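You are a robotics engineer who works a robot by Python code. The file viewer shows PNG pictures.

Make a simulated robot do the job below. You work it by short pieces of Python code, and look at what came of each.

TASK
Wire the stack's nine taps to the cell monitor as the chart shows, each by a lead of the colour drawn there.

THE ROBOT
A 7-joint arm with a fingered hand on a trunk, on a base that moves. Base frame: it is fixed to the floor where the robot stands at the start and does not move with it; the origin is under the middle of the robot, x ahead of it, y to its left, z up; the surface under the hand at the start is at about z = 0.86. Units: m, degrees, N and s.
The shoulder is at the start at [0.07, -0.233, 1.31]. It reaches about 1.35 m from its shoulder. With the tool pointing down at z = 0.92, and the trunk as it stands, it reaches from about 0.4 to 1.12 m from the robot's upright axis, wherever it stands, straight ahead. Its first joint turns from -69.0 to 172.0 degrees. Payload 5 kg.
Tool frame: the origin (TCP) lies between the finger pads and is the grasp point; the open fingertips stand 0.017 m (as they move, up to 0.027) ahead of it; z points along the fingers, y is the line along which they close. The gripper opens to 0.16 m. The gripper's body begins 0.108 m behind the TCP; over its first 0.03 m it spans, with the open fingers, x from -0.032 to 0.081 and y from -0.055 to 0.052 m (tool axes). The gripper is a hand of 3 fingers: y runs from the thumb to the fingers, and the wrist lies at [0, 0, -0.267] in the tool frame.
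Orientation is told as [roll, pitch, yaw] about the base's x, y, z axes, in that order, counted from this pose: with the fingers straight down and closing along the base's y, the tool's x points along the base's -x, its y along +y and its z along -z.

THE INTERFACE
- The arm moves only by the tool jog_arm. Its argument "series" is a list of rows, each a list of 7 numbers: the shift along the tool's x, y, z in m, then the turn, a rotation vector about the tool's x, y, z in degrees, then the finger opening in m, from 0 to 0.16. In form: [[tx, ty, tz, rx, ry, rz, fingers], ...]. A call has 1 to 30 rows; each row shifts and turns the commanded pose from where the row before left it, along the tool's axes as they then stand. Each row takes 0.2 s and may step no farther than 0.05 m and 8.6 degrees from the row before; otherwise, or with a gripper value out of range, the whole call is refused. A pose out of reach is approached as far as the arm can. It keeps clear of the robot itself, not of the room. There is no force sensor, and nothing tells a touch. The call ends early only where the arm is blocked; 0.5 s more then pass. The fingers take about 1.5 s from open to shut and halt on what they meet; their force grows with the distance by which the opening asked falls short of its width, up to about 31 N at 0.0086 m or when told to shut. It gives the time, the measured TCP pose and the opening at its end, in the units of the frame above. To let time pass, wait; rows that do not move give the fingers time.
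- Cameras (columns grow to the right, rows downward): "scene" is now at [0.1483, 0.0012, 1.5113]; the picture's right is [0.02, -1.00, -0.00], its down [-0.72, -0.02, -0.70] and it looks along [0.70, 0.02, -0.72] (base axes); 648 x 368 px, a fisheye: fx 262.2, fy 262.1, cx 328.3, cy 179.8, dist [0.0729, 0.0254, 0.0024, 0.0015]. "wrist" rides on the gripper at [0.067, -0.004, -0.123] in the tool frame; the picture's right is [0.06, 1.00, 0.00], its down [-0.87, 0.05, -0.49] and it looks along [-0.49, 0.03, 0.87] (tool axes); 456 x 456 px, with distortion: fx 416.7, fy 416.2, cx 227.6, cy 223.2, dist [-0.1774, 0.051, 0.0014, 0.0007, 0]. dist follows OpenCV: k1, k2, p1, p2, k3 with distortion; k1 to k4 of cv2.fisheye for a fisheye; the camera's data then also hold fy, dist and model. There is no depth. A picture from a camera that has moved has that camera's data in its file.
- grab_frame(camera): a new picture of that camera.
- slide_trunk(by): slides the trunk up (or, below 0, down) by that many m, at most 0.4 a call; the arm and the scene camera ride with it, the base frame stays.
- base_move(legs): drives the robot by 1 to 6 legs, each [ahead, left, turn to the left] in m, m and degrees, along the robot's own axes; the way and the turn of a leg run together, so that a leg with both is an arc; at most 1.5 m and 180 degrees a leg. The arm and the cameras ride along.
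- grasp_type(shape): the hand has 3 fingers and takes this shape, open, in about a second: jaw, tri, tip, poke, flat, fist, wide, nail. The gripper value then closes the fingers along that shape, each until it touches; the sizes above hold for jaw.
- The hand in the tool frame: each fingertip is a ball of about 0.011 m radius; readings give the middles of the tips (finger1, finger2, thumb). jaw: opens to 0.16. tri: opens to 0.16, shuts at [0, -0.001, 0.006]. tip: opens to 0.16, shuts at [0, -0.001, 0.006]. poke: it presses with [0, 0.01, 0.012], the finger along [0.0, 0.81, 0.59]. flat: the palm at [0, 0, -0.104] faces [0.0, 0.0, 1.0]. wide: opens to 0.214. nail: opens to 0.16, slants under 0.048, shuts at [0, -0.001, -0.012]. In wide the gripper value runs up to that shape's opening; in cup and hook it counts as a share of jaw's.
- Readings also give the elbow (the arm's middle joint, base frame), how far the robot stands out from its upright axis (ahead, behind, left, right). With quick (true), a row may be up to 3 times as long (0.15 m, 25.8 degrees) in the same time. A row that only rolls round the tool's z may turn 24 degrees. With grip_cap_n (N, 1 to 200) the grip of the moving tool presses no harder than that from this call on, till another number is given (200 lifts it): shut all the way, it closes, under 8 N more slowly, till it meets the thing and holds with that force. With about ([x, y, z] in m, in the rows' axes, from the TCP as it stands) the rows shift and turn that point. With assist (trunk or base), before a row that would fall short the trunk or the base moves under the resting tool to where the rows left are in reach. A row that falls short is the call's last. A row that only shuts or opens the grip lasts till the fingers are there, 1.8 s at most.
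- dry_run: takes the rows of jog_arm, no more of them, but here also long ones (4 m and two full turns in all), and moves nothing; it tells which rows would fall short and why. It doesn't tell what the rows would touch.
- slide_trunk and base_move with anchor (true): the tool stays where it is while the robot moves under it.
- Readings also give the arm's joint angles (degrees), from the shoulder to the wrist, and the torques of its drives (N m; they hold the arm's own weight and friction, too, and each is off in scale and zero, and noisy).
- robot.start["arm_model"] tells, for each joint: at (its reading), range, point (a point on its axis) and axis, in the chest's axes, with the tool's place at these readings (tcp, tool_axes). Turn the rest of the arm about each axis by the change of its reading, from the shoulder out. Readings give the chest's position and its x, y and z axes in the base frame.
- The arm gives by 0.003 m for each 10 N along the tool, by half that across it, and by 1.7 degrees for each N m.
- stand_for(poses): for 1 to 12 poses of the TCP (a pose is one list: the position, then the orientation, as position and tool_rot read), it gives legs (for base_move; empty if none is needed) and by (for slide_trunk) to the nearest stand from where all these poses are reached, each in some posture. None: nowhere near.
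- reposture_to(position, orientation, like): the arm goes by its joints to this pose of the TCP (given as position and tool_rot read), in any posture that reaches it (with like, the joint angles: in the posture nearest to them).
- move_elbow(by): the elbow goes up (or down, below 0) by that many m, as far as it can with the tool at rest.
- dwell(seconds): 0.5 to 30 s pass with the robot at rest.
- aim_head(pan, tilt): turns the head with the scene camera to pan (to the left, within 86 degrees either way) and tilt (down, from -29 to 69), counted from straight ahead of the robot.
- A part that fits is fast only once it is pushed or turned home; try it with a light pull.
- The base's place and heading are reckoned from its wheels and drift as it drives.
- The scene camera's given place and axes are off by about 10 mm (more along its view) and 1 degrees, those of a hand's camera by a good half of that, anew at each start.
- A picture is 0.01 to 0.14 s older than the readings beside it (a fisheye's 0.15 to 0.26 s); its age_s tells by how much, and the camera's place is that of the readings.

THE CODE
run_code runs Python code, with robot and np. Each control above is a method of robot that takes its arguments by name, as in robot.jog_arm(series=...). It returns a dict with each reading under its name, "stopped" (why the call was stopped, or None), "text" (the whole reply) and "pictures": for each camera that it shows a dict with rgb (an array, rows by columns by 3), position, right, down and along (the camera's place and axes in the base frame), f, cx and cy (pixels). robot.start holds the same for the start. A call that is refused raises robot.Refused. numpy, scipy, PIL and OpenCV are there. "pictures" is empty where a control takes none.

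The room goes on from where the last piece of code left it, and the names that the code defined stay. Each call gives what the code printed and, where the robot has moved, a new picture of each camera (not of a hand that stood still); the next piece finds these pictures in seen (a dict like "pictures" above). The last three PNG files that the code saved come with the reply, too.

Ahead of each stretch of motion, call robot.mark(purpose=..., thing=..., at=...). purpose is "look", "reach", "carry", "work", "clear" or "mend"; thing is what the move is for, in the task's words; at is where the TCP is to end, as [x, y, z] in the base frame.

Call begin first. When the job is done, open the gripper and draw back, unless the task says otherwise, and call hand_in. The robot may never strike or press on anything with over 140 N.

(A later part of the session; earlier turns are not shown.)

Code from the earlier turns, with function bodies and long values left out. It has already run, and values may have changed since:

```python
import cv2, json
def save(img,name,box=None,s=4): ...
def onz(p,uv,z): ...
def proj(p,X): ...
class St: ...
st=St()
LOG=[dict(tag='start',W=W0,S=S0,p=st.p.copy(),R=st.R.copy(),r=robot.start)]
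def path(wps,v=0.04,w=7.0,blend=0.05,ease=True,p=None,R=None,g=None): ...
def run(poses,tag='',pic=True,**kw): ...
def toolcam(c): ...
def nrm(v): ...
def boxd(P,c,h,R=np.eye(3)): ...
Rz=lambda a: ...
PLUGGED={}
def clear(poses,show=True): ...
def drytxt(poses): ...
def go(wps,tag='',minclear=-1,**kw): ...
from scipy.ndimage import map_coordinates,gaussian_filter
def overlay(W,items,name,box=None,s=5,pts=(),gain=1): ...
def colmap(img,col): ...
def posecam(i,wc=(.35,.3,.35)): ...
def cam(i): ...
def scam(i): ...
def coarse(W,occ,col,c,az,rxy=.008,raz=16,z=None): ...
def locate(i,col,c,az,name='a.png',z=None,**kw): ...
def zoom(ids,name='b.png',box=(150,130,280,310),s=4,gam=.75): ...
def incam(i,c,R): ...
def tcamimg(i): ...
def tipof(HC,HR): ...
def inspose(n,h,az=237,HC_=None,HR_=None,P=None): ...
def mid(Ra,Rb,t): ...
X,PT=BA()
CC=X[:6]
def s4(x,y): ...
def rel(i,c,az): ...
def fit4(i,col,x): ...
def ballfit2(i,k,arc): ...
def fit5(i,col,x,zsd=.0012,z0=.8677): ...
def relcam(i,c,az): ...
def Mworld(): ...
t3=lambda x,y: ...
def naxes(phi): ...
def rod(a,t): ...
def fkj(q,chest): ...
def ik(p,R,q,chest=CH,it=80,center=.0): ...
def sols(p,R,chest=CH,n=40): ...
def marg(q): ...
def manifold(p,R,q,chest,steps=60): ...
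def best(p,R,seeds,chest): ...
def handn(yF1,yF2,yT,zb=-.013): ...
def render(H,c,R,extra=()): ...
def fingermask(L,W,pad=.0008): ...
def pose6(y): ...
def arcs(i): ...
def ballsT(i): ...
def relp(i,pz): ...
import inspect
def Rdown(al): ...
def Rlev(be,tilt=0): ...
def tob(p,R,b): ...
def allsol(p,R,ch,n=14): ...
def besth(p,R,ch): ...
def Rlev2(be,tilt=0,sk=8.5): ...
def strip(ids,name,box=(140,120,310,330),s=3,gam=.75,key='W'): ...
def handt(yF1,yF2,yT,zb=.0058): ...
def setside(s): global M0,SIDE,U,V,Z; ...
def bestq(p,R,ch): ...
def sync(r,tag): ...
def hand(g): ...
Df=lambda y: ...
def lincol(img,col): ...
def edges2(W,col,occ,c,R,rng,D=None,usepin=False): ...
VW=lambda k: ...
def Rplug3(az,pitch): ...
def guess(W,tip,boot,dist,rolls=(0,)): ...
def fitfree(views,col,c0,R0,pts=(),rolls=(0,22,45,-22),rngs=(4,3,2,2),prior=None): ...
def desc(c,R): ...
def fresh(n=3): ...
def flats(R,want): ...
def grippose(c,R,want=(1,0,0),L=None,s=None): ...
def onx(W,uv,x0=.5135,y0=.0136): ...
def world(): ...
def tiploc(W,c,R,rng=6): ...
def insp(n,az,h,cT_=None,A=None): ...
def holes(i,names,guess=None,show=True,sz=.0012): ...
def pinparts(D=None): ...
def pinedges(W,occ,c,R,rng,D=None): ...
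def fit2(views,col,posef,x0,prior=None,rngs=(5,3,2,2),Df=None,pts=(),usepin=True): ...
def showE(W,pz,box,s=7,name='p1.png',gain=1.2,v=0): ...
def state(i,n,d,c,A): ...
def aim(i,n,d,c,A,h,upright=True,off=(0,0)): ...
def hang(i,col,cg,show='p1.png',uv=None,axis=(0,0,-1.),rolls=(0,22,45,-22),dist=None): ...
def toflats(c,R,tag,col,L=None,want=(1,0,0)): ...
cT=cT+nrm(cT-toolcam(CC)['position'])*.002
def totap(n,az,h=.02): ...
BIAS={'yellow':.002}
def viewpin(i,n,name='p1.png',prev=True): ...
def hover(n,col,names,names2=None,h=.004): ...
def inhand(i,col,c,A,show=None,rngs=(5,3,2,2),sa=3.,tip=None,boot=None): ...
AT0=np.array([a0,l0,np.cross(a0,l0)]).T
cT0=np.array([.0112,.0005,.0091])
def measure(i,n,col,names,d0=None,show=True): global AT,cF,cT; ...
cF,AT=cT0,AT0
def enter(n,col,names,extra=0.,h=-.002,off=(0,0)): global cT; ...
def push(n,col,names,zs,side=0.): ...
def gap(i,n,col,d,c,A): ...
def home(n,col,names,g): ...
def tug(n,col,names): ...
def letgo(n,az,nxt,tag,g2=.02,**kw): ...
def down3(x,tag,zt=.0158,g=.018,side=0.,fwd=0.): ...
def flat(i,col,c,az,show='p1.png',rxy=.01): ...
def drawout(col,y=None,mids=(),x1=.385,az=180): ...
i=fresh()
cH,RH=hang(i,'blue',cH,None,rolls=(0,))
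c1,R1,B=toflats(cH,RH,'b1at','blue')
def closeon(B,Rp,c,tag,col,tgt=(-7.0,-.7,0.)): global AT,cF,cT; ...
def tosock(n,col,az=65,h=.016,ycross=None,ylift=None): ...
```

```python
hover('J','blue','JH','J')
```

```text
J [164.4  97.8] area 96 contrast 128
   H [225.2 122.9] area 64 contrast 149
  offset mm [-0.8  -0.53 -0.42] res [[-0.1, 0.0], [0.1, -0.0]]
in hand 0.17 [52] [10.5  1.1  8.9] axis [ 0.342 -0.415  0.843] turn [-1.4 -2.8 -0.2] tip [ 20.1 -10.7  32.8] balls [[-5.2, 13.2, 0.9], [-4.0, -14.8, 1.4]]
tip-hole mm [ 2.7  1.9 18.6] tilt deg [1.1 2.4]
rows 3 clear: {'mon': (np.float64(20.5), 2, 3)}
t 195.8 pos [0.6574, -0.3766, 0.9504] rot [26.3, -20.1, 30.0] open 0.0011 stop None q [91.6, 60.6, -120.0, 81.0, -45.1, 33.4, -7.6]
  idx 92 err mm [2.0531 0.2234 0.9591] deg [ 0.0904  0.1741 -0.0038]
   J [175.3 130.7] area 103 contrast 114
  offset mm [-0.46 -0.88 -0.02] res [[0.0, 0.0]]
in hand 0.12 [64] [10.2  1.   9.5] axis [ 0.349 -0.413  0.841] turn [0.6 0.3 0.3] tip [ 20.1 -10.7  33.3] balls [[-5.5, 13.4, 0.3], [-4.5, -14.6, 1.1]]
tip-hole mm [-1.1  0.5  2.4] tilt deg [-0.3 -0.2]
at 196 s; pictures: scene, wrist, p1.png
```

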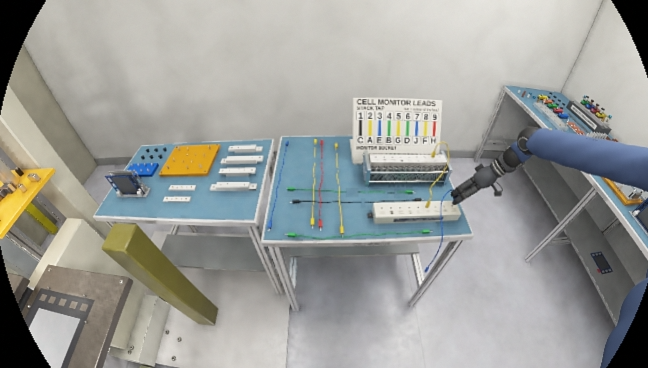

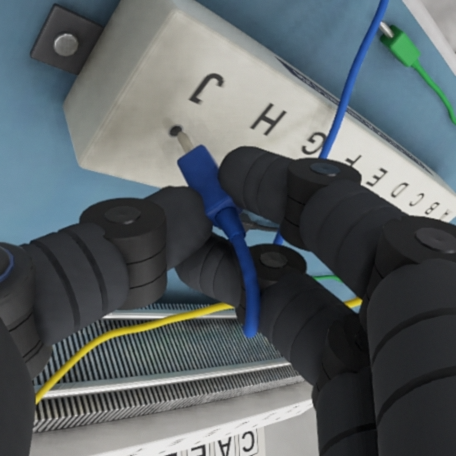

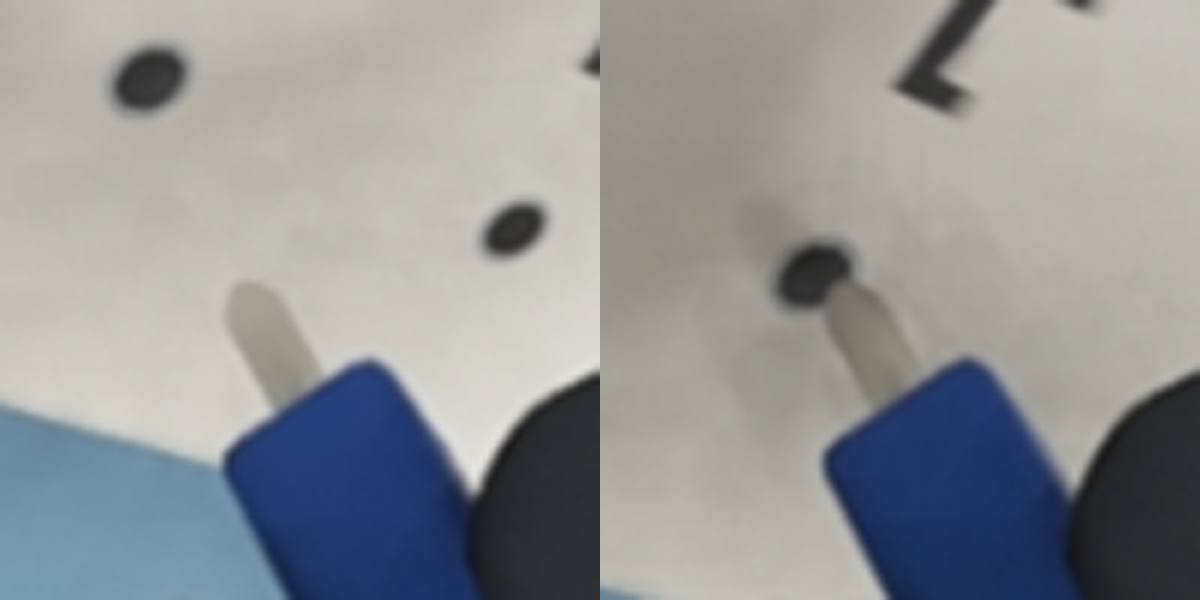

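```python
def letter(i,n,guess):
    W=cam(i);g=W['rgb'].astype(float);occ=fingermask(LOG[i],None,.001);c=np.array(guess,float)
    for it in range(3):
        s=np.arange(-.0115,.01151,.00025);X,Y=np.meshgrid(s,s);P=np.c_[X.ravel()+c[0],Y.ravel()+c[1],np.full(X.size,PT[n][2])];uv=np.clip(proj(W,P),0,455)
        C=np.stack([map_coordinates(g[...,k],[uv[:,1],uv[:,0]],order=1) for k in range(3)],1);v=C.mean(1);ok=~occ[np.round(uv[:,1]).astype(int),np.round(uv[:,0]).astype(int)]&(np.ptp(C,axis=1)<28)
        bg=np.percentile(v[ok],70);w=np.clip((.72*bg-v)/(.25*bg),0,1)*ok;c=(P*w[:,None]).sum(0)/w.sum()
    return c,w.sum()*.0625
def setletter(i,n,d):
    c,a=letter(i,n,PT[n]+d+Rz(2.9)@[-.0205,0,0]);st.loff=c-PT[n]-d*[1,1,0];st.larea=a;print('letter at',np.round(st.loff*1e3,1),'area',round(a))
_holes=holes
def holes(i,names,guess=None,show=True,sz=.0012):
    if names[0]=='@':
        n=names[1];c,a=letter(i,n,PT[n]+st.loff+(0 if guess is None else guess));print('   letter area',round(a),'of',round(st.larea));return c-PT[n]-st.loff,None
    return _holes(i,names,guess,show,sz)
d63,_=holes(91,'JH',show=False);setletter(91,'J',d63)
print(holes(92,'@J',st.d)[0]*1e3,st.d*1e3)
st.d=(holes(92,'@J',st.d)[0]+st.d)/2
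enter('J','blue','@J')
```

```text
letter at [-21.3  -2.1   0. ] area 39
   letter area 44 of 39
[-0.2164 -0.8136 -0.    ] [-0.465  -0.8779 -0.0202]
   letter area 44 of 39
tip-hole mm [-1.2  0.5  2.4] tilt deg [-0.3 -0.2]
move [ 1.2 -0.5 -4.4]
t 197.0 pos [0.6578, -0.3777, 0.9449] rot [26.3, -20.1, 30.0] open 0.0011 stop None q [91.2, 60.5, -119.9, 80.6, -44.8, 33.4, -7.8]
  idx 93 err mm [ 1.2391 -0.414  -0.1407] deg [ 0.0904  0.1741 -0.0038]
   letter area 45 of 39
in hand 0.16 [62] [10.   0.9 10.2] axis [ 0.329 -0.406  0.853] turn [-0.5 -1.4 -0.2] tip [ 19.3 -10.6  34.3] balls [[-6.1, 13.4, -0.0], [-5.0, -14.6, 0.5]]
[[0.0154, 0.0143, 0.0073], [-0.0151, 0.0006, 0.0027], [-0.0002, -0.0087, 0.0037]] [44.5, 2.9, 11.25, -2.48, 1.69, 0.76, 0.13]
at 197 s; pictures: scene, wrist, p1.png
```

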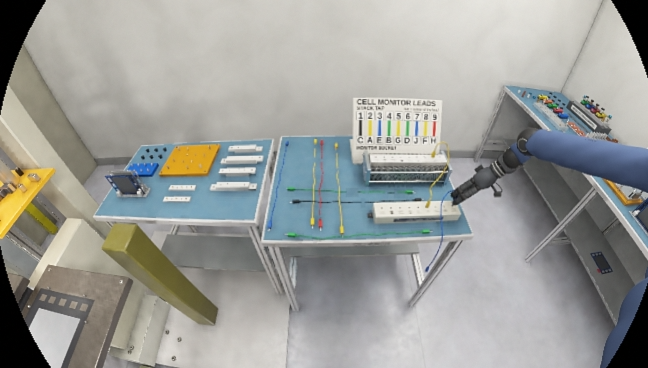

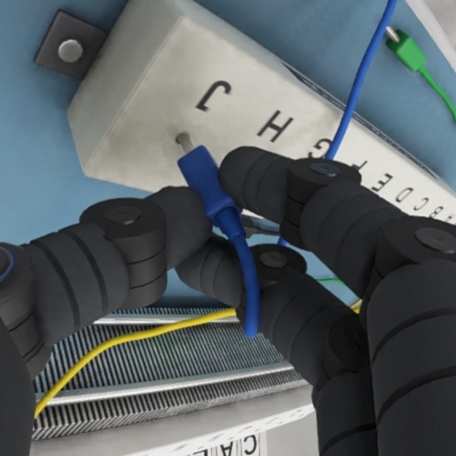

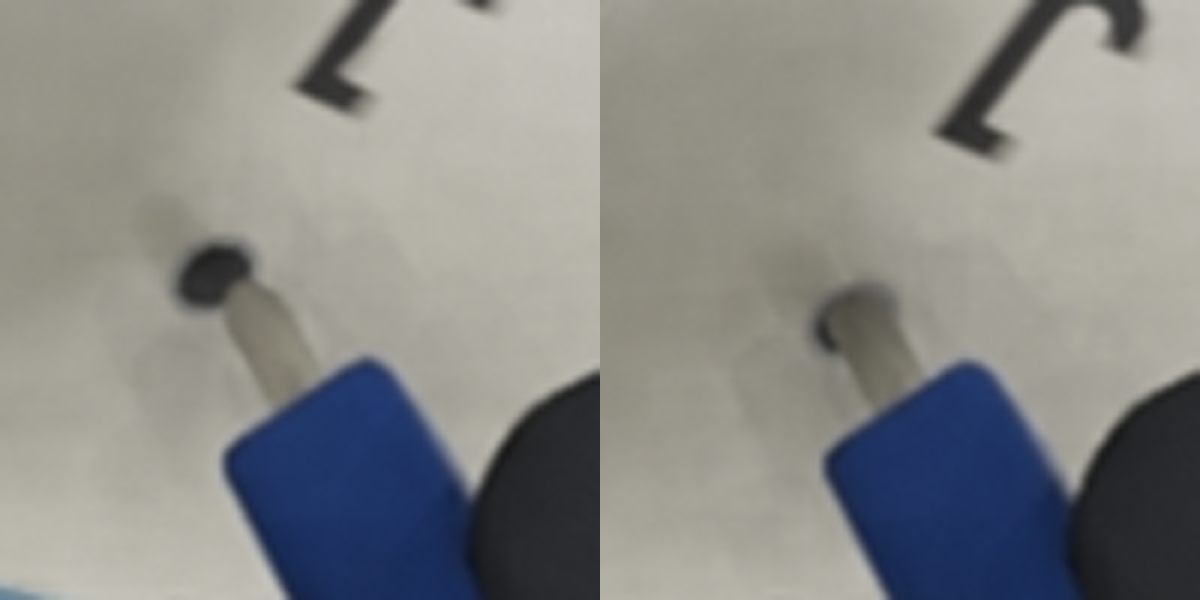

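```python
BIAS['blue']=.001
def push(n,col,names,zs,side=0.,fwd=0.):
    W=cam(len(LOG)-1);_,p0,R0_=posecam(len(LOG)-1);f=nrm((PT[n]-W['position'])*[1,1,0]);rt=np.cross(f,[0,0,1.])
    rt=rt*np.sign(rt@W['right']);p=st.p+rt*side+f*fwd
    r=run([(p-[0,0,z],st.R,0) for z in zs],n+'push')
    i=fresh();d,ob=holes(i,names,st.d,show=False,sz=.0003);print(r['fingertips'],r['joint torques'])
    g,c_,A_=gap(i,n,col,d,*st.cA);st.cA=(c_,A_);strip([i-1,i],'p2.png',box=(130,85,280,260),s=4,gam=1);return g
g=push('J','blue','@J',(.003,.007,.011),side=-.0003,fwd=.0006)
if .002<g<.009:
    g=home('J','blue','@J',g)
    if g<.0012: tug('J','blue','@J')
```

```text
t 198.0 pos [0.658, -0.3785, 0.9376] rot [26.3, -20.2, 30.0] open 0.0011 stop None q [90.3, 60.0, -119.8, 79.7, -44.2, 33.7, -8.0]
  idx 94 err mm [ 0.8815 -1.5869  3.5593] deg [ 0.1404  0.0875 -0.0036]
   letter area 48 of 39
[[0.0138, 0.0153, 0.0066], [-0.0151, 0.0006, 0.0027], [-0.001, -0.0085, 0.0023]] [40.9, 4.24, 8.91, -3.48, 1.54, -0.44, 0.18]
gap mm 5.5 tilt [-0.7  0.8] lat [-0.3 -0. ] 0.13 [37] 14
t 199.7 pos [0.6596, -0.3789, 0.9297] rot [26.4, -20.1, 30.0] open 0.0019 stop None q [89.2, 59.4, -119.6, 78.5, -43.8, 34.1, -8.3]
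  idx 95 err mm [ 2.4815 -1.9869  8.8101] deg [0.1717 0.2211 0.0307]
   letter area 54 of 39
[[0.0157, 0.0163, 0.0071], [-0.0149, 0.0008, 0.0015], [0.0004, -0.006, 0.001]] [30.59, 0.66, 3.2, -3.47, 1.13, -1.72, -0.07]
gap mm -0.2 tilt [0.8 0.4] lat [-1.4 -0.2] 0.16 [33] 14
t 200.4 pos [0.6594, -0.3784, 0.9307] rot [26.2, -20.0, 30.1] open 0.0016 stop None q [89.6, 59.9, -119.4, 79.5, -44.1, 33.3, -8.2]
  idx 96 err mm [ 2.2815 -1.4869 -0.5   ] deg [-0.0411  0.2137  0.0617]
   letter area 50 of 39
[44.27, 3.74, 10.99, -1.64, 2.02, 1.12, 0.38]
gap mm -0.1 tilt [0.6 0.3] lat [-0.8 -0.1] 0.18 [35] 14
at 200 s; pictures: scene, wrist, p2.png, p1.png
```

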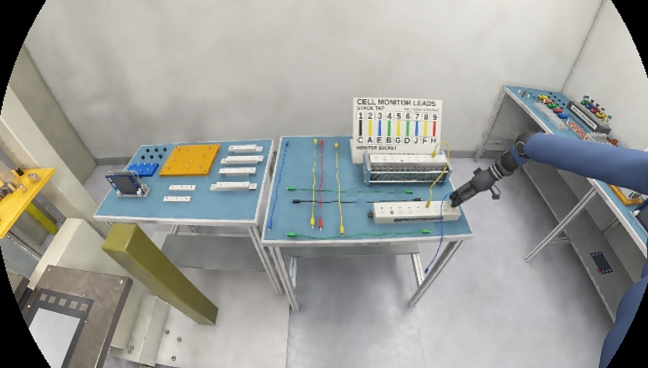

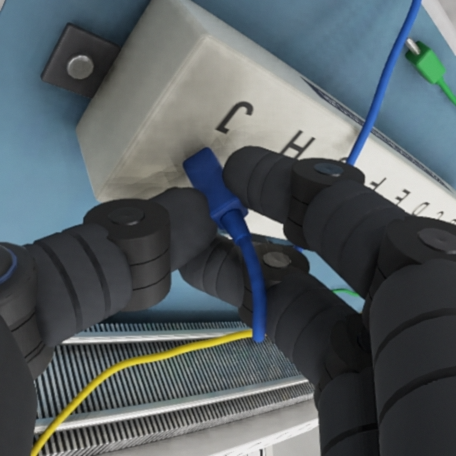

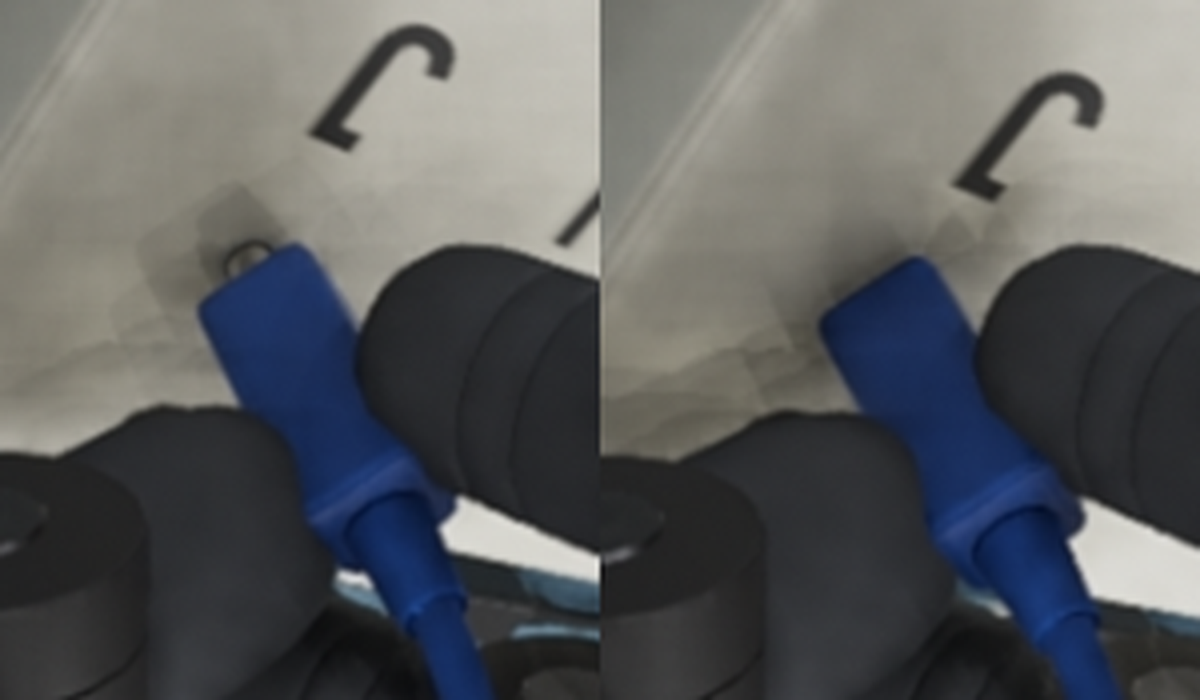

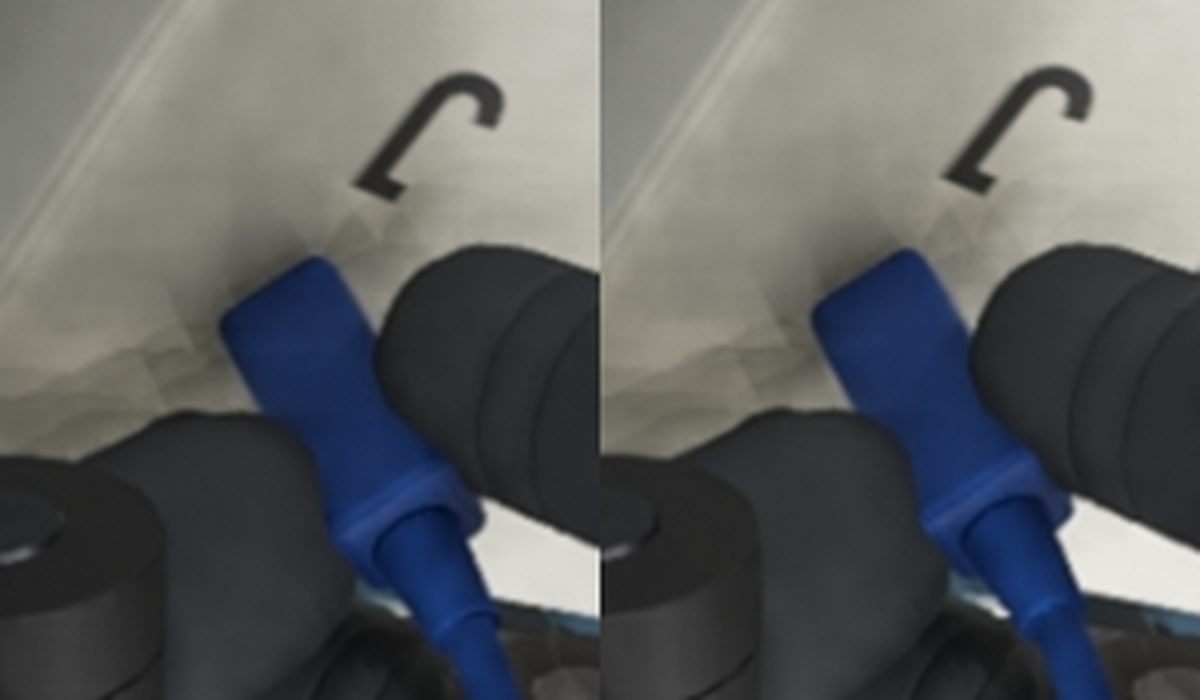

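```python
def scenehang(i,col,uv):
    S=scam(i);cm=cv2.GaussianBlur(colmap(S['rgb'],col),(0,0),1.3);x0,y0=int(uv[0]),int(uv[1]);sub=cm[y0-7:y0+8,x0-7:x0+8];j=np.unravel_index(sub.argmax(),sub.shape)
    u=np.array([[x0-7+j[1],y0-7+j[0]]],float);c=onx(S,u,.495)[0];c+=[-.003,.002,-.012];print('hanging plug near',u,c);return c
def tosecond(n,az,col,cG,tag):
    Rg=np.array([[0,0,-1.],[0,1,0],[1,0,0]]).T;pg,Rh,Rp=grippose(cG,Rg);pre=pg+[-.055,0,.025]
    p=st.p-[0,0,.0007];R=st.R;pb=p-R[:,2]*.05+R[:,0]*.015+[0,0,.008]
    robot.mark(purpose="clear",thing="the %s plug in socket %s"%(col,n),at=list(pb))
    ps=[(p,R,.012)]+path([(p-R[:,2]*.012+R[:,0]*.004+[0,0,.002],R,.018),(pb,R,.03)],v=.018,p=p,g=.012,blend=.008)
    run(ps,n+'rel');PLUGGED[n]=az;k=len(LOG)-1
    robot.mark(purpose="reach",thing="the %s lead's other plug, hanging at the edge"%col,at=list(pg))
    go([((.50,pb[1]-.005,.965),mid(R,Rh,.3),.038),((.415,(pb[1]+pre[1])/2,.85),mid(R,Rh,.7),.038),(pre,Rh,.038)],tag,v=.037,w=7,blend=.04,minclear=.004)
    i=fresh();strip([k],'p2.png',box=(60,60,340,340),s=2,gam=1);return hang(i,col,cG)
cG=scenehang(96,'blue',(426,271))
cH,RH=tosecond('J',65,'blue',cG,'b1pre2')
```

```text
hanging plug near [[426. 270.]] [ 0.5089 -0.3189  0.6215]
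t 202.7 pos [0.6448, -0.4111, 0.9743] rot [26.2, -20.1, 29.9] open 0.0302 stop None q [94.3, 63.0, -121.1, 80.8, -47.9, 35.1, -10.3]
  idx 97 err mm [ 2.2545 -0.3134 -1.1487] deg [ 0.0092  0.1271 -0.1382]
rows 15 clear: {}
t 206.3 pos [0.4558, -0.3248, 0.6643] rot [19.7, -29.6, -32.0] open 0.0369 stop None q [57.6, 61.8, -126.5, 104.0, 13.7, -37.7, 35.1]
  idx 98 err mm [-0.7572 -1.8177  2.6622] deg [ 0.0182  0.0119 -0.0781]
   (0.11, [67]) c [ 0.5068 -0.3138  0.6181] droop 88.2 az 261.4 left [ 0.01  1.   -0.03]
   (0.11, [62]) c [ 0.5027 -0.3134  0.6202] droop 79.8 az 343.5 left [ 0.05  1.   -0.04]
   (0.12, [64]) c [ 0.505  -0.3136  0.619 ] droop 85.0 az 332.5 left [ 0.03  1.   -0.04]
at 206 s; pictures: scene, wrist, p2.png, p1.png
```

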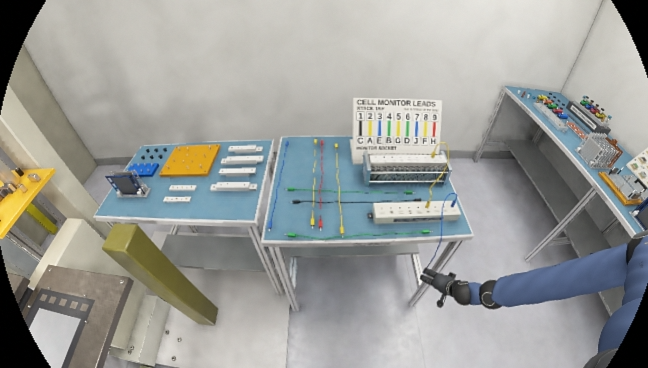

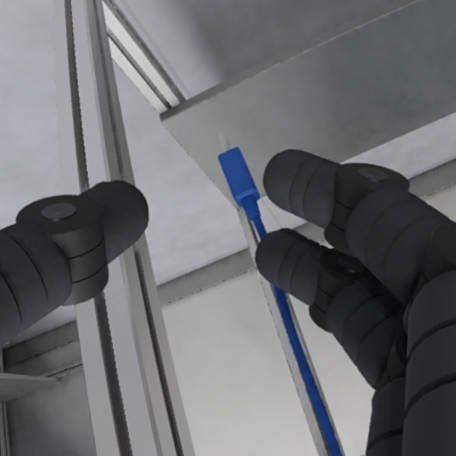

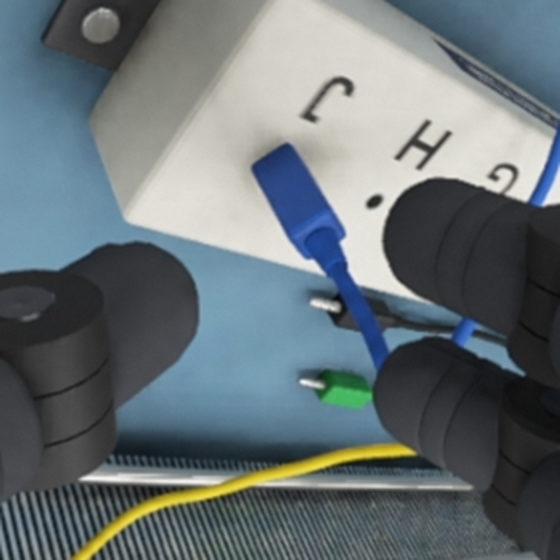

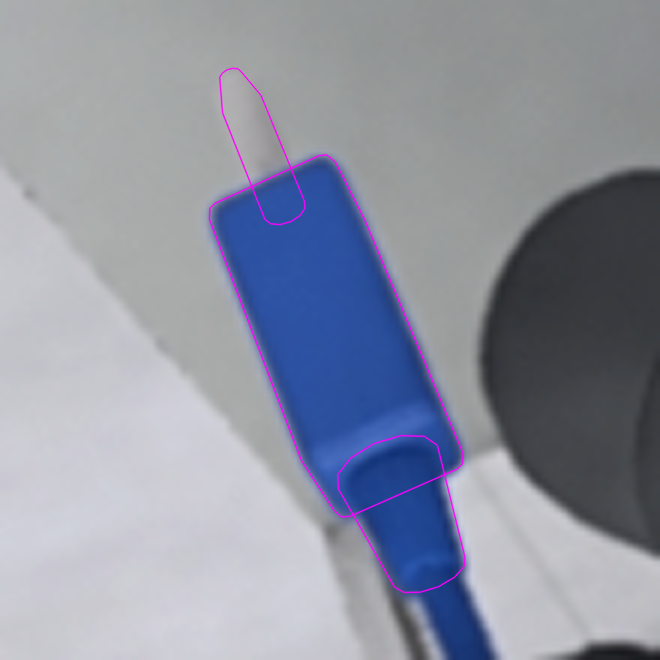

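```python
def grab(cH,RH,col,tag,**kw):
    c1,R1,B=toflats(cH,RH,tag+'at',col,**kw);m=(B[0]+B[2])/2
    if np.abs(m-[-7,-.7,0]).max()<6.5 and len(st.E[0])>75: closeon(B,R1,c1,tag+'close',col)
    else: print('NOT CLOSED',m)
    return c1,R1,B
c1,R1,B=grab(cH,RH,'blue','b1b')
```

```text
rows 6 clear: {}
t 208.0 pos [0.5096, -0.3199, 0.634] rot [17.8, -29.9, -31.6] open 0.0282 stop None q [54.0, 57.7, -118.7, 96.9, 6.7, -36.9, 37.6]
  idx 99 err mm [ 0.1958 -2.4367  0.6769] deg [0.2516 0.3681 0.2078]
(0.13, [111]) c [ 0.5085 -0.314   0.6175] droop 87.3 az 209.8 left [ 0.02  1.   -0.02]
[[-10.8, 20.9, -0.6], [-7.9, -22.9, -5.1]]
shift [2.3 0.3 2.9]
t 209.9 pos [0.5113, -0.3172, 0.6311] rot [17.8, -29.9, -31.6] open 0.0025 stop None q [53.8, 57.3, -118.6, 96.5, 6.7, -36.8, 37.7]
  idx 100 err mm [-0.876   0.051   0.2165] deg [0.2516 0.3681 0.2078]
[[0.0146, 0.0139, 0.0069], [-0.0147, 0.0008, 0.0023], [-0.0006, -0.0096, 0.0026]]
in hand 0.13 [57] [9.7 0.9 7.2] axis [ 0.399 -0.45   0.799] turn [ 2.7  1.6 -1.2] tip [ 21.  -11.8  29.8] balls [[-4.1, 13.2, 1.3], [-3.0, -15.1, 0.7]]
at 210 s; pictures: scene, wrist, p1.png
```

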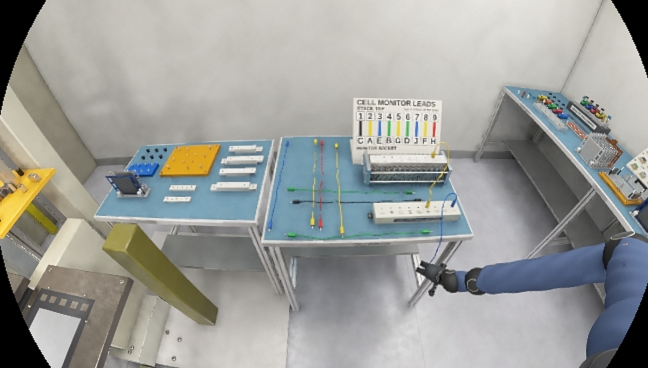

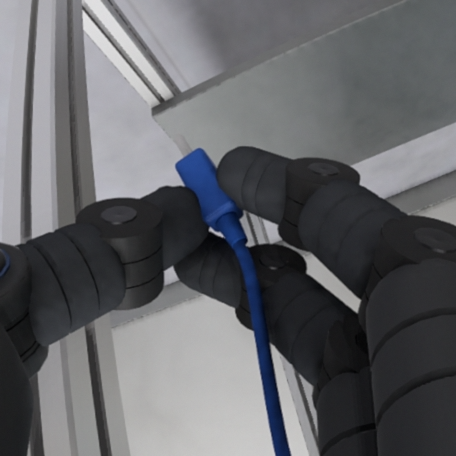

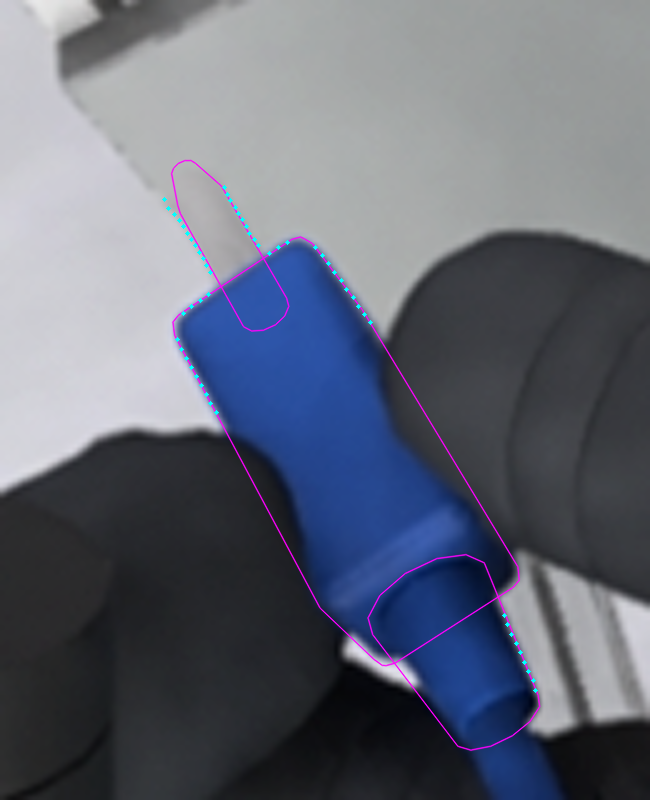

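```python
def relp(i,pz):
    cc,R=incam(i,*pz);B=np.array(LOG[i]['r']['fingertips']);B[:,0]=[.015,-.015,0];B[:,2]=(B[:,2]+2*np.array([.0063,.0063,.0045]))/3
    return (B-cc)@R*1e3
print(np.round(relp(99,(c1,R1)),1))
def handb(B):
    S=[]
    def chain(pts,rad,name):
        for (a,b),r in zip(zip(pts[:-1],pts[1:]),rad):
            for t in np.linspace(0,1,8): S.append((*(np.array(a)*(1-t)+np.array(b)*t),r,name))
    for b,nm in((B[0],1),(B[1],2)): chain([b,b+[0,.0225,-.017],[b[0],b[1]*.6+.035,-.05],(b[0],.04,-.105)],[.0104,.0118,.013],nm)
    b=B[2];chain([b,b+[0,-.018,-.0195],(0,b[1]*.6-.033,-.056),(0,-.04,-.105)],[.0117,.012,.013],3)
    return np.r_[np.array(S),handt(.01,.01,-.01)[72:]]
def room(n,azs,slip=.002):
    B=np.array(LOG[-1]['r']['fingertips']);Bo=np.array([[.015,.017,.006],[-.015,.017,.006],[0,-.018,.004]]);row='123456789' if n.isdigit() else 'ABCDEFGHJ'
    for az in azs:
        p,R=insp(n,az,-.016-slip);o=[]
        for Hh in(handb(B),handb((B+Bo)/2),handb(Bo)):
            P=Hh[:,:3]@R.T+p;d={'panel':(P[:,2]-Hh[:,3]).min()-PT[n][2]}
            for k,a in PLUGGED.items():
                if k in row and abs(row.index(k)-row.index(n))<4: d[k]=min((boxd(P,PT[k]+[0,0,.013],np.array([.0056,.0056,.013]),Rz(a))-Hh[:,3]).min(),(boxd(P,PT[k]+[0,0,.031],np.array([.003,.003,.005]),Rz(a))-Hh[:,3]).min())
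            o.append(d)
        print(az,{k:[int(round(d[k]*1e3)) for d in o] for k in o[0]})
room('7',(285,295,305,315,325))
```

```text
[[ -9.8  20.2  -0.4]
 [-25.4   7.1  21.7]
 [ -7.2 -21.5  -3.8]]
285 {'panel': [3, 0, -2], '8': [6, 1, -3]}
295 {'panel': [3, 0, -2], '8': [3, -1, -1]}
305 {'panel': [3, 0, -2], '8': [1, -1, 2]}
315 {'panel': [3, 0, -2], '8': [-1, 0, 6]}
325 {'panel': [3, 0, -2], '8': [-2, 3, 8]}
at 210 s; pictures: none, as the robot has not moved
```

```python
for k in(72,88,99): print(LOG[k]['r']['fingertips'],LOG[k]['r']['opening'])
print(R1.T@R1, np.linalg.det(R1));strip([88,99],'p1.png',box=(130,90,300,270),s=3)
```

```text
[[0.0147, 0.0256, 0.0066], [-0.0154, 0.0243, 0.0072], [0.0002, -0.0247, 0.0048]] 0.0271
[[0.0153, 0.0239, 0.0058], [-0.0146, 0.0243, 0.0055], [-0.0002, -0.0239, 0.0039]] 0.0268
[[0.015, 0.0206, 0.0033], [-0.0148, 0.0211, 0.004], [-0.0003, -0.0185, 0.0022]] 0.0282
[[ 1.  0.  0.]
 [ 0.  1. -0.]
 [ 0. -0.  1.]] 1.0
at 210 s; pictures: p1.png
```

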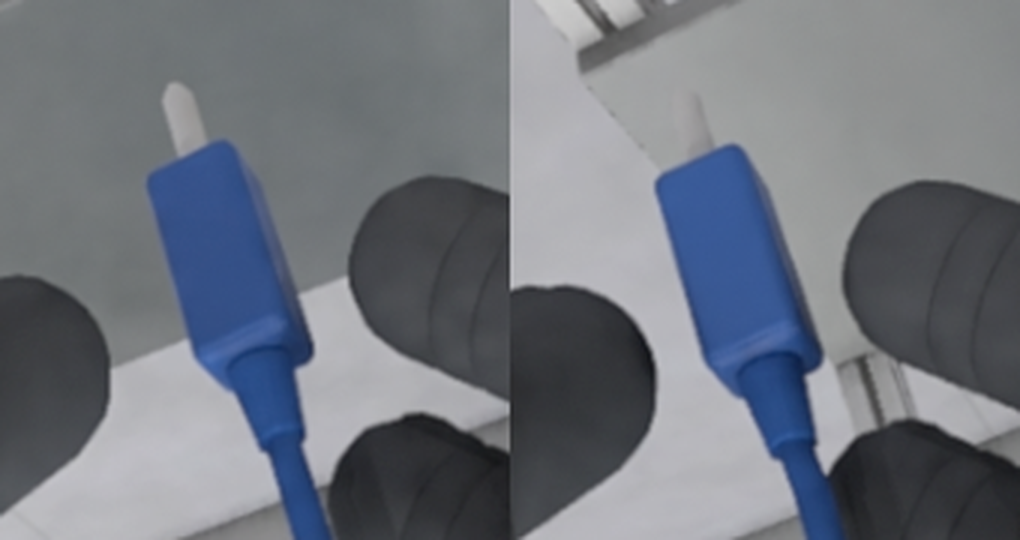

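```python
def relp(i,pz):
    cc,R=incam(i,*pz);g=LOG[i]['r']['opening'];y=g/2+.011
    return (np.array([[.015,y,.0062],[-.015,y,.0062],[0,-y,.0044]])-cc)@R*1e3
def toflats(c,R,tag,col,L=None,want=(1,0,0)):
    p,Rh,Rp=grippose(c,R,want,L=L);g=st.g
    back=max((p-st.p)@Rp[:,2],0);wp=[(p-Rp[:,2]*.03+Rp[:,1]*.003,Rh,g)] if back>.04 else []
    ps=path(wp+[(p-Rp[:,2]*.01+Rp[:,1]*.002,Rh,g),(p+Rp[:,1]*.002,Rh,g)],v=.018,w=6,blend=.006)
    b=clear(ps);assert b.get('table',[1])[0]>.002;t=drytxt(ps);assert 'every row' in t,t
    run(ps,tag);i=fresh()
    o=fitfree([VW(i)],col,c,Rp,rolls=(0,),rngs=(10,8,5,3,3,2,2))[0]
    if o[1]>.25 or sum(o[2])<80: c1,R1=hang(i,col,c,None)
    else: c1,R1=o[3],flats(o[4],np.array(want,float));print(o[1:3],desc(c1,R1))
    B=relp(i,(c1,R1));print(np.round(B,1)[[0,2]].tolist());overlay(cam(i),[(c1,R1)],'p2.png',(130,90,300,270),3)
    return c1,R1,B
def carrytap(n,col,az,h=.016,wps=None):
    robot.mark(purpose="carry",thing="the %s lead's other plug to tap %s"%(col,n),at=list(insp(n,az,h)[0]))
    r=go(wps or totap(n,az,h),'to'+n,v=.037,w=6,blend=.04,minclear=.004)
    i=fresh();overlay(cam(i),[],'p1.png',None,2,pts=[PT[k] for k in '123456789']);save(LOG[i]['S']['rgb'],'p2.png',(330,90,490,250),4)
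carrytap('7','blue',300)
```

```text
rows 27 clear: {'stack': (np.float64(39.9), 26, 3), 'strip': (np.float64(29.9), 26, 3), 'table': (np.float64(29.2), 5, 2), 'p8': (np.float64(18.4), 26, 3)}
t 215.9 pos [0.8604, -0.2989, 1.0275] rot [29.2, -24.0, -97.8] open 0.0019 stop None q [97.2, 33.1, -121.9, 81.2, -65.0, -27.3, 140.6]
  idx 101 err mm [ 0.4535 -1.679   1.304 ] deg [-0.4507  0.2609  0.2312]
at 217 s; pictures: scene, wrist, p1.png, p2.png
```

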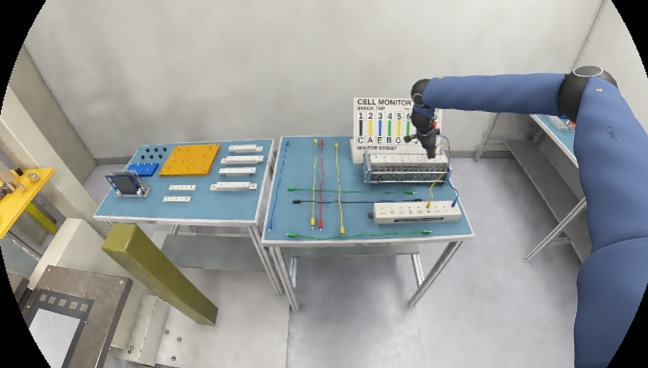

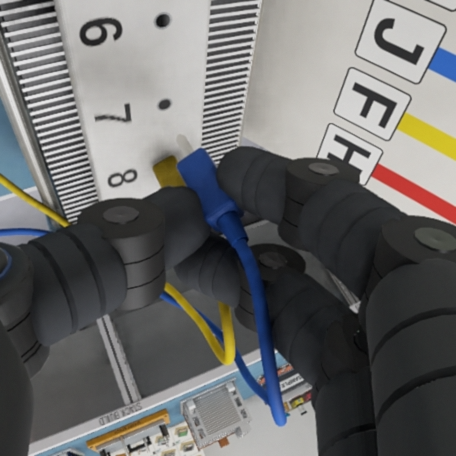

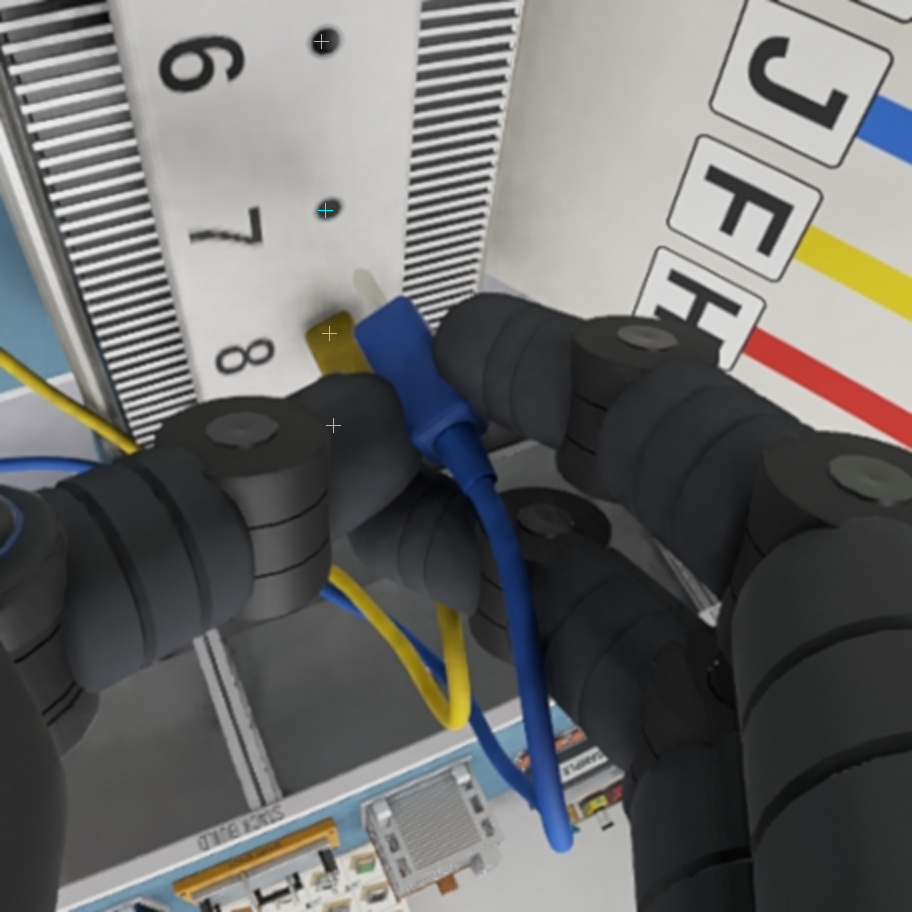

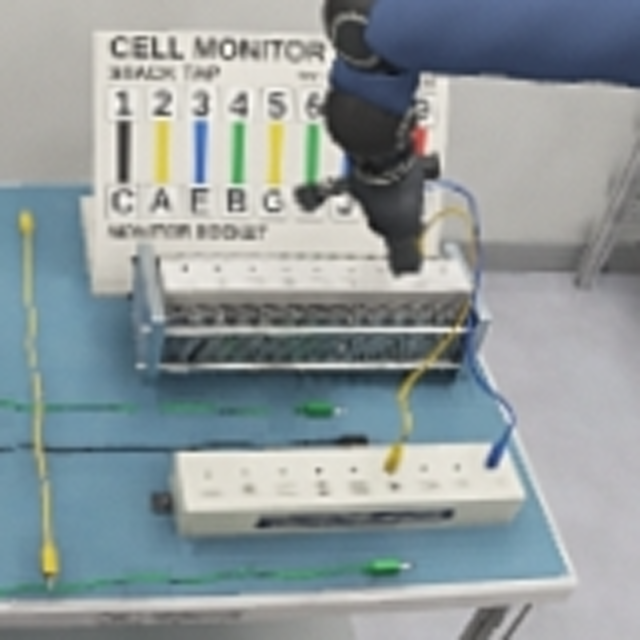

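```python
src=inspect.getsource(inhand).replace("(q[0]+6)/2.","(q[0]-st.q0)/2.");exec(src);st.q0=-3.5
hover('7','blue','67')
```

```text
6 [161.9  20.4] area 141 contrast 178
   7 [164. 104.] area 97 contrast 140
  offset mm [ 0.78 -0.28 -0.38] res [[0.2, -0.0], [-0.2, 0.1]]
in hand 0.18 [59] [10.   1.2  7. ] axis [ 0.352 -0.43   0.831] turn [-0.1 -3.5 -0.3] tip [ 20.  -11.   30.5] balls [[-3.9, 12.8, 1.8], [-2.8, -14.7, 1.0]]
tip-hole mm [-0.2 -1.9 16.6] tilt deg [ 1.2 -3.4]
rows 3 clear: {'stack': (np.float64(27.2), 2, 3), 'strip': (np.float64(17.2), 2, 3), 'p8': (np.float64(8.5), 2, 2)}
t 219.5 pos [0.8612, -0.2978, 1.0133] rot [27.4, -20.4, -97.1] open 0.0018 stop None q [96.2, 34.4, -120.5, 80.5, -62.7, -24.7, 138.7]
  idx 102 err mm [ 0.2814 -0.1416 -0.1544] deg [-0.0642  0.2271  0.2714]
   6 [172.5  42.3] area 159 contrast 178
   7 [174.8 128.6] area 95 contrast 142
  offset mm [ 1.13 -0.1  -1.43] res [[-0.1, -0.1], [0.1, 0.1]]
in hand 0.22 [65] [9.5 1.4 7.9] axis [ 0.387 -0.436  0.812] turn [0.9 2.2 0.7] tip [ 20.5 -11.   30.9] balls [[-4.3, 12.9, 0.4], [-3.5, -14.7, 0.2]]
tip-hole mm [0.  0.7 3.8] tilt deg [-0.4  2.5]
at 221 s; pictures: scene, wrist, p1.png
```

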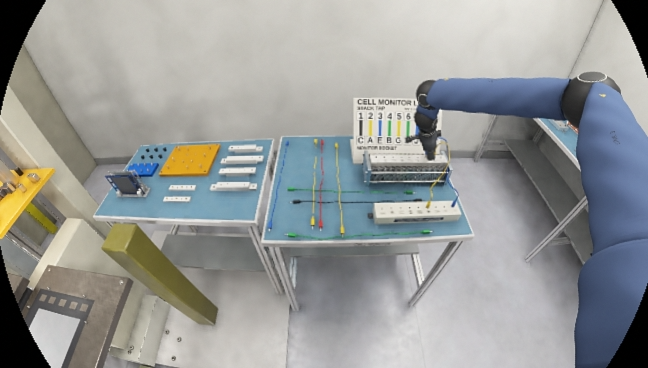

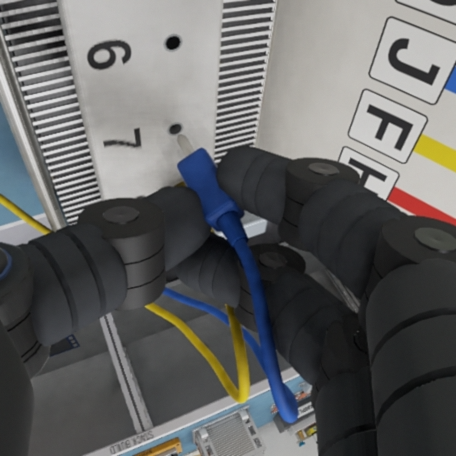

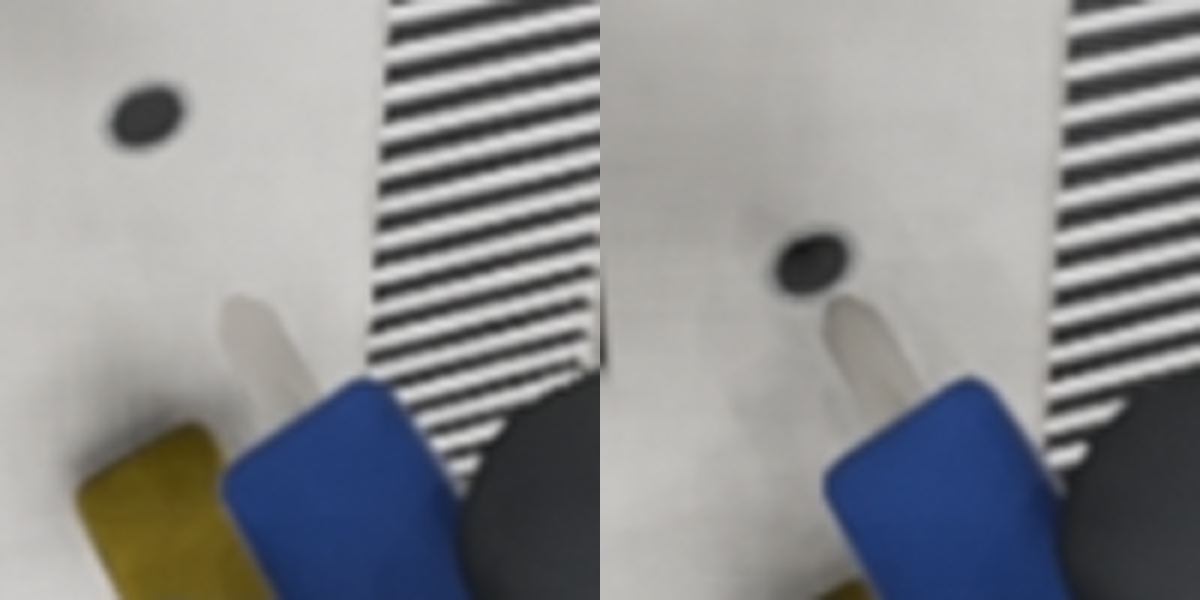

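```python
enter('7','blue','6')
```

```text
tip-hole mm [0.  0.7 3.8] tilt deg [-0.4  2.5]
move [-0.  -0.7 -5.8]
t 224.4 pos [0.8621, -0.2994, 1.0098] rot [27.5, -20.4, -97.1] open 0.0018 stop None q [95.8, 34.4, -120.5, 80.0, -62.4, -24.8, 138.5]
  idx 103 err mm [ 1.2157 -1.0895  2.1035] deg [-0.0761  0.1341  0.3062]
   6 [174.7  46.8] area 164 contrast 180
  offset mm [ 0.38  0.35 -0.  ] res [[-0.0, 0.0]]
in hand 0.13 [60] [9.9 1.5 7.1] axis [ 0.346 -0.418  0.84 ] turn [-0.2 -3.  -0.2] tip [ 19.7 -10.4  30.9] balls [[-3.7, 12.7, 1.4], [-2.9, -14.9, 1.0]]
[[0.0146, 0.0139, 0.0069], [-0.0147, 0.0008, 0.0023], [-0.0001, -0.009, 0.0026]] [58.46, 1.17, 8.33, -3.77, 1.28, -0.95, 0.33]
at 224 s; pictures: scene, wrist, p1.png
```

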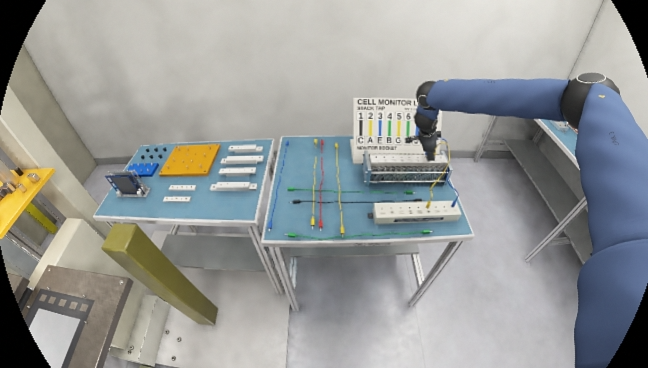

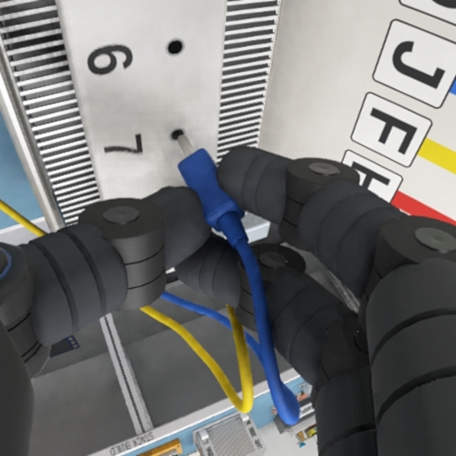

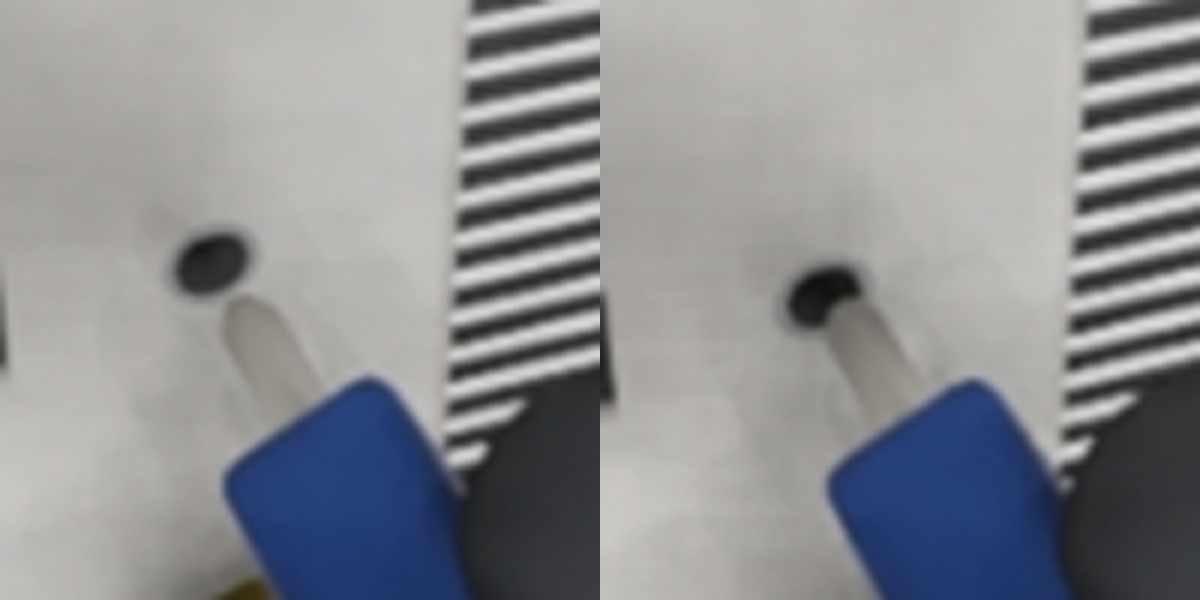

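```python
i=len(LOG)-1;W=cam(i);z=PT['7'][2]
e=(onz(W,np.array([[180.9-.42,136.3-.42]]),z)-onz(W,np.array([[177.5-.42,134.4-.42]]),z))[0];print(e*1e3, proj(W,PT['7']+st.d2))
def nudge(n,col,names,dxy,up=.0015,down=.002):
    p=st.p.copy();q=p+[dxy[0],dxy[1],0]
    r=run([((p+q)/2+[0,0,up],st.R,0),(q+[0,0,up],st.R,0),(q-[0,0,down],st.R,0)],n+'nudge')
    i=fresh();d,ob=holes(i,names,st.d,sz=.0003);c_,A_=inhand(i,col,cF,AT);print(r['fingertips'],r['joint torques']);viewpin(i,n);st.cA=(c_,A_);st.d2=d
nudge('7','blue','6',-e[:2]*1.15)
```

```text
[ 1.3732 -1.2543  0.    ] [[176.8584 135.1612]]
t 225.2 pos [0.8613, -0.2967, 1.0074] rot [27.5, -20.4, -97.1] open 0.0018 stop None q [95.6, 34.4, -120.4, 80.3, -62.4, -25.1, 138.7]
  idx 104 err mm [1.9949 0.1681 1.7035] deg [-0.0761  0.1341  0.3062]
   6 [183.5  54.4] area 161 contrast 185
  offset mm [1.18 0.4  0.  ] res [[-0.0, 0.0]]
in hand 0.11 [61] [9.8 1.6 7.2] axis [ 0.382 -0.42   0.823] turn [ 0.4 -0.9  0.7] tip [ 20.6 -10.3  30.5] balls [[-3.6, 12.7, 1.0], [-3.1, -14.8, 0.9]]
[[0.0146, 0.0139, 0.0069], [-0.0147, 0.0008, 0.0023], [-0.0001, -0.009, 0.0026]] [57.55, 2.31, 10.76, -3.11, 1.02, -1.16, 0.03]
at 225 s; pictures: scene, wrist, p1.png
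```

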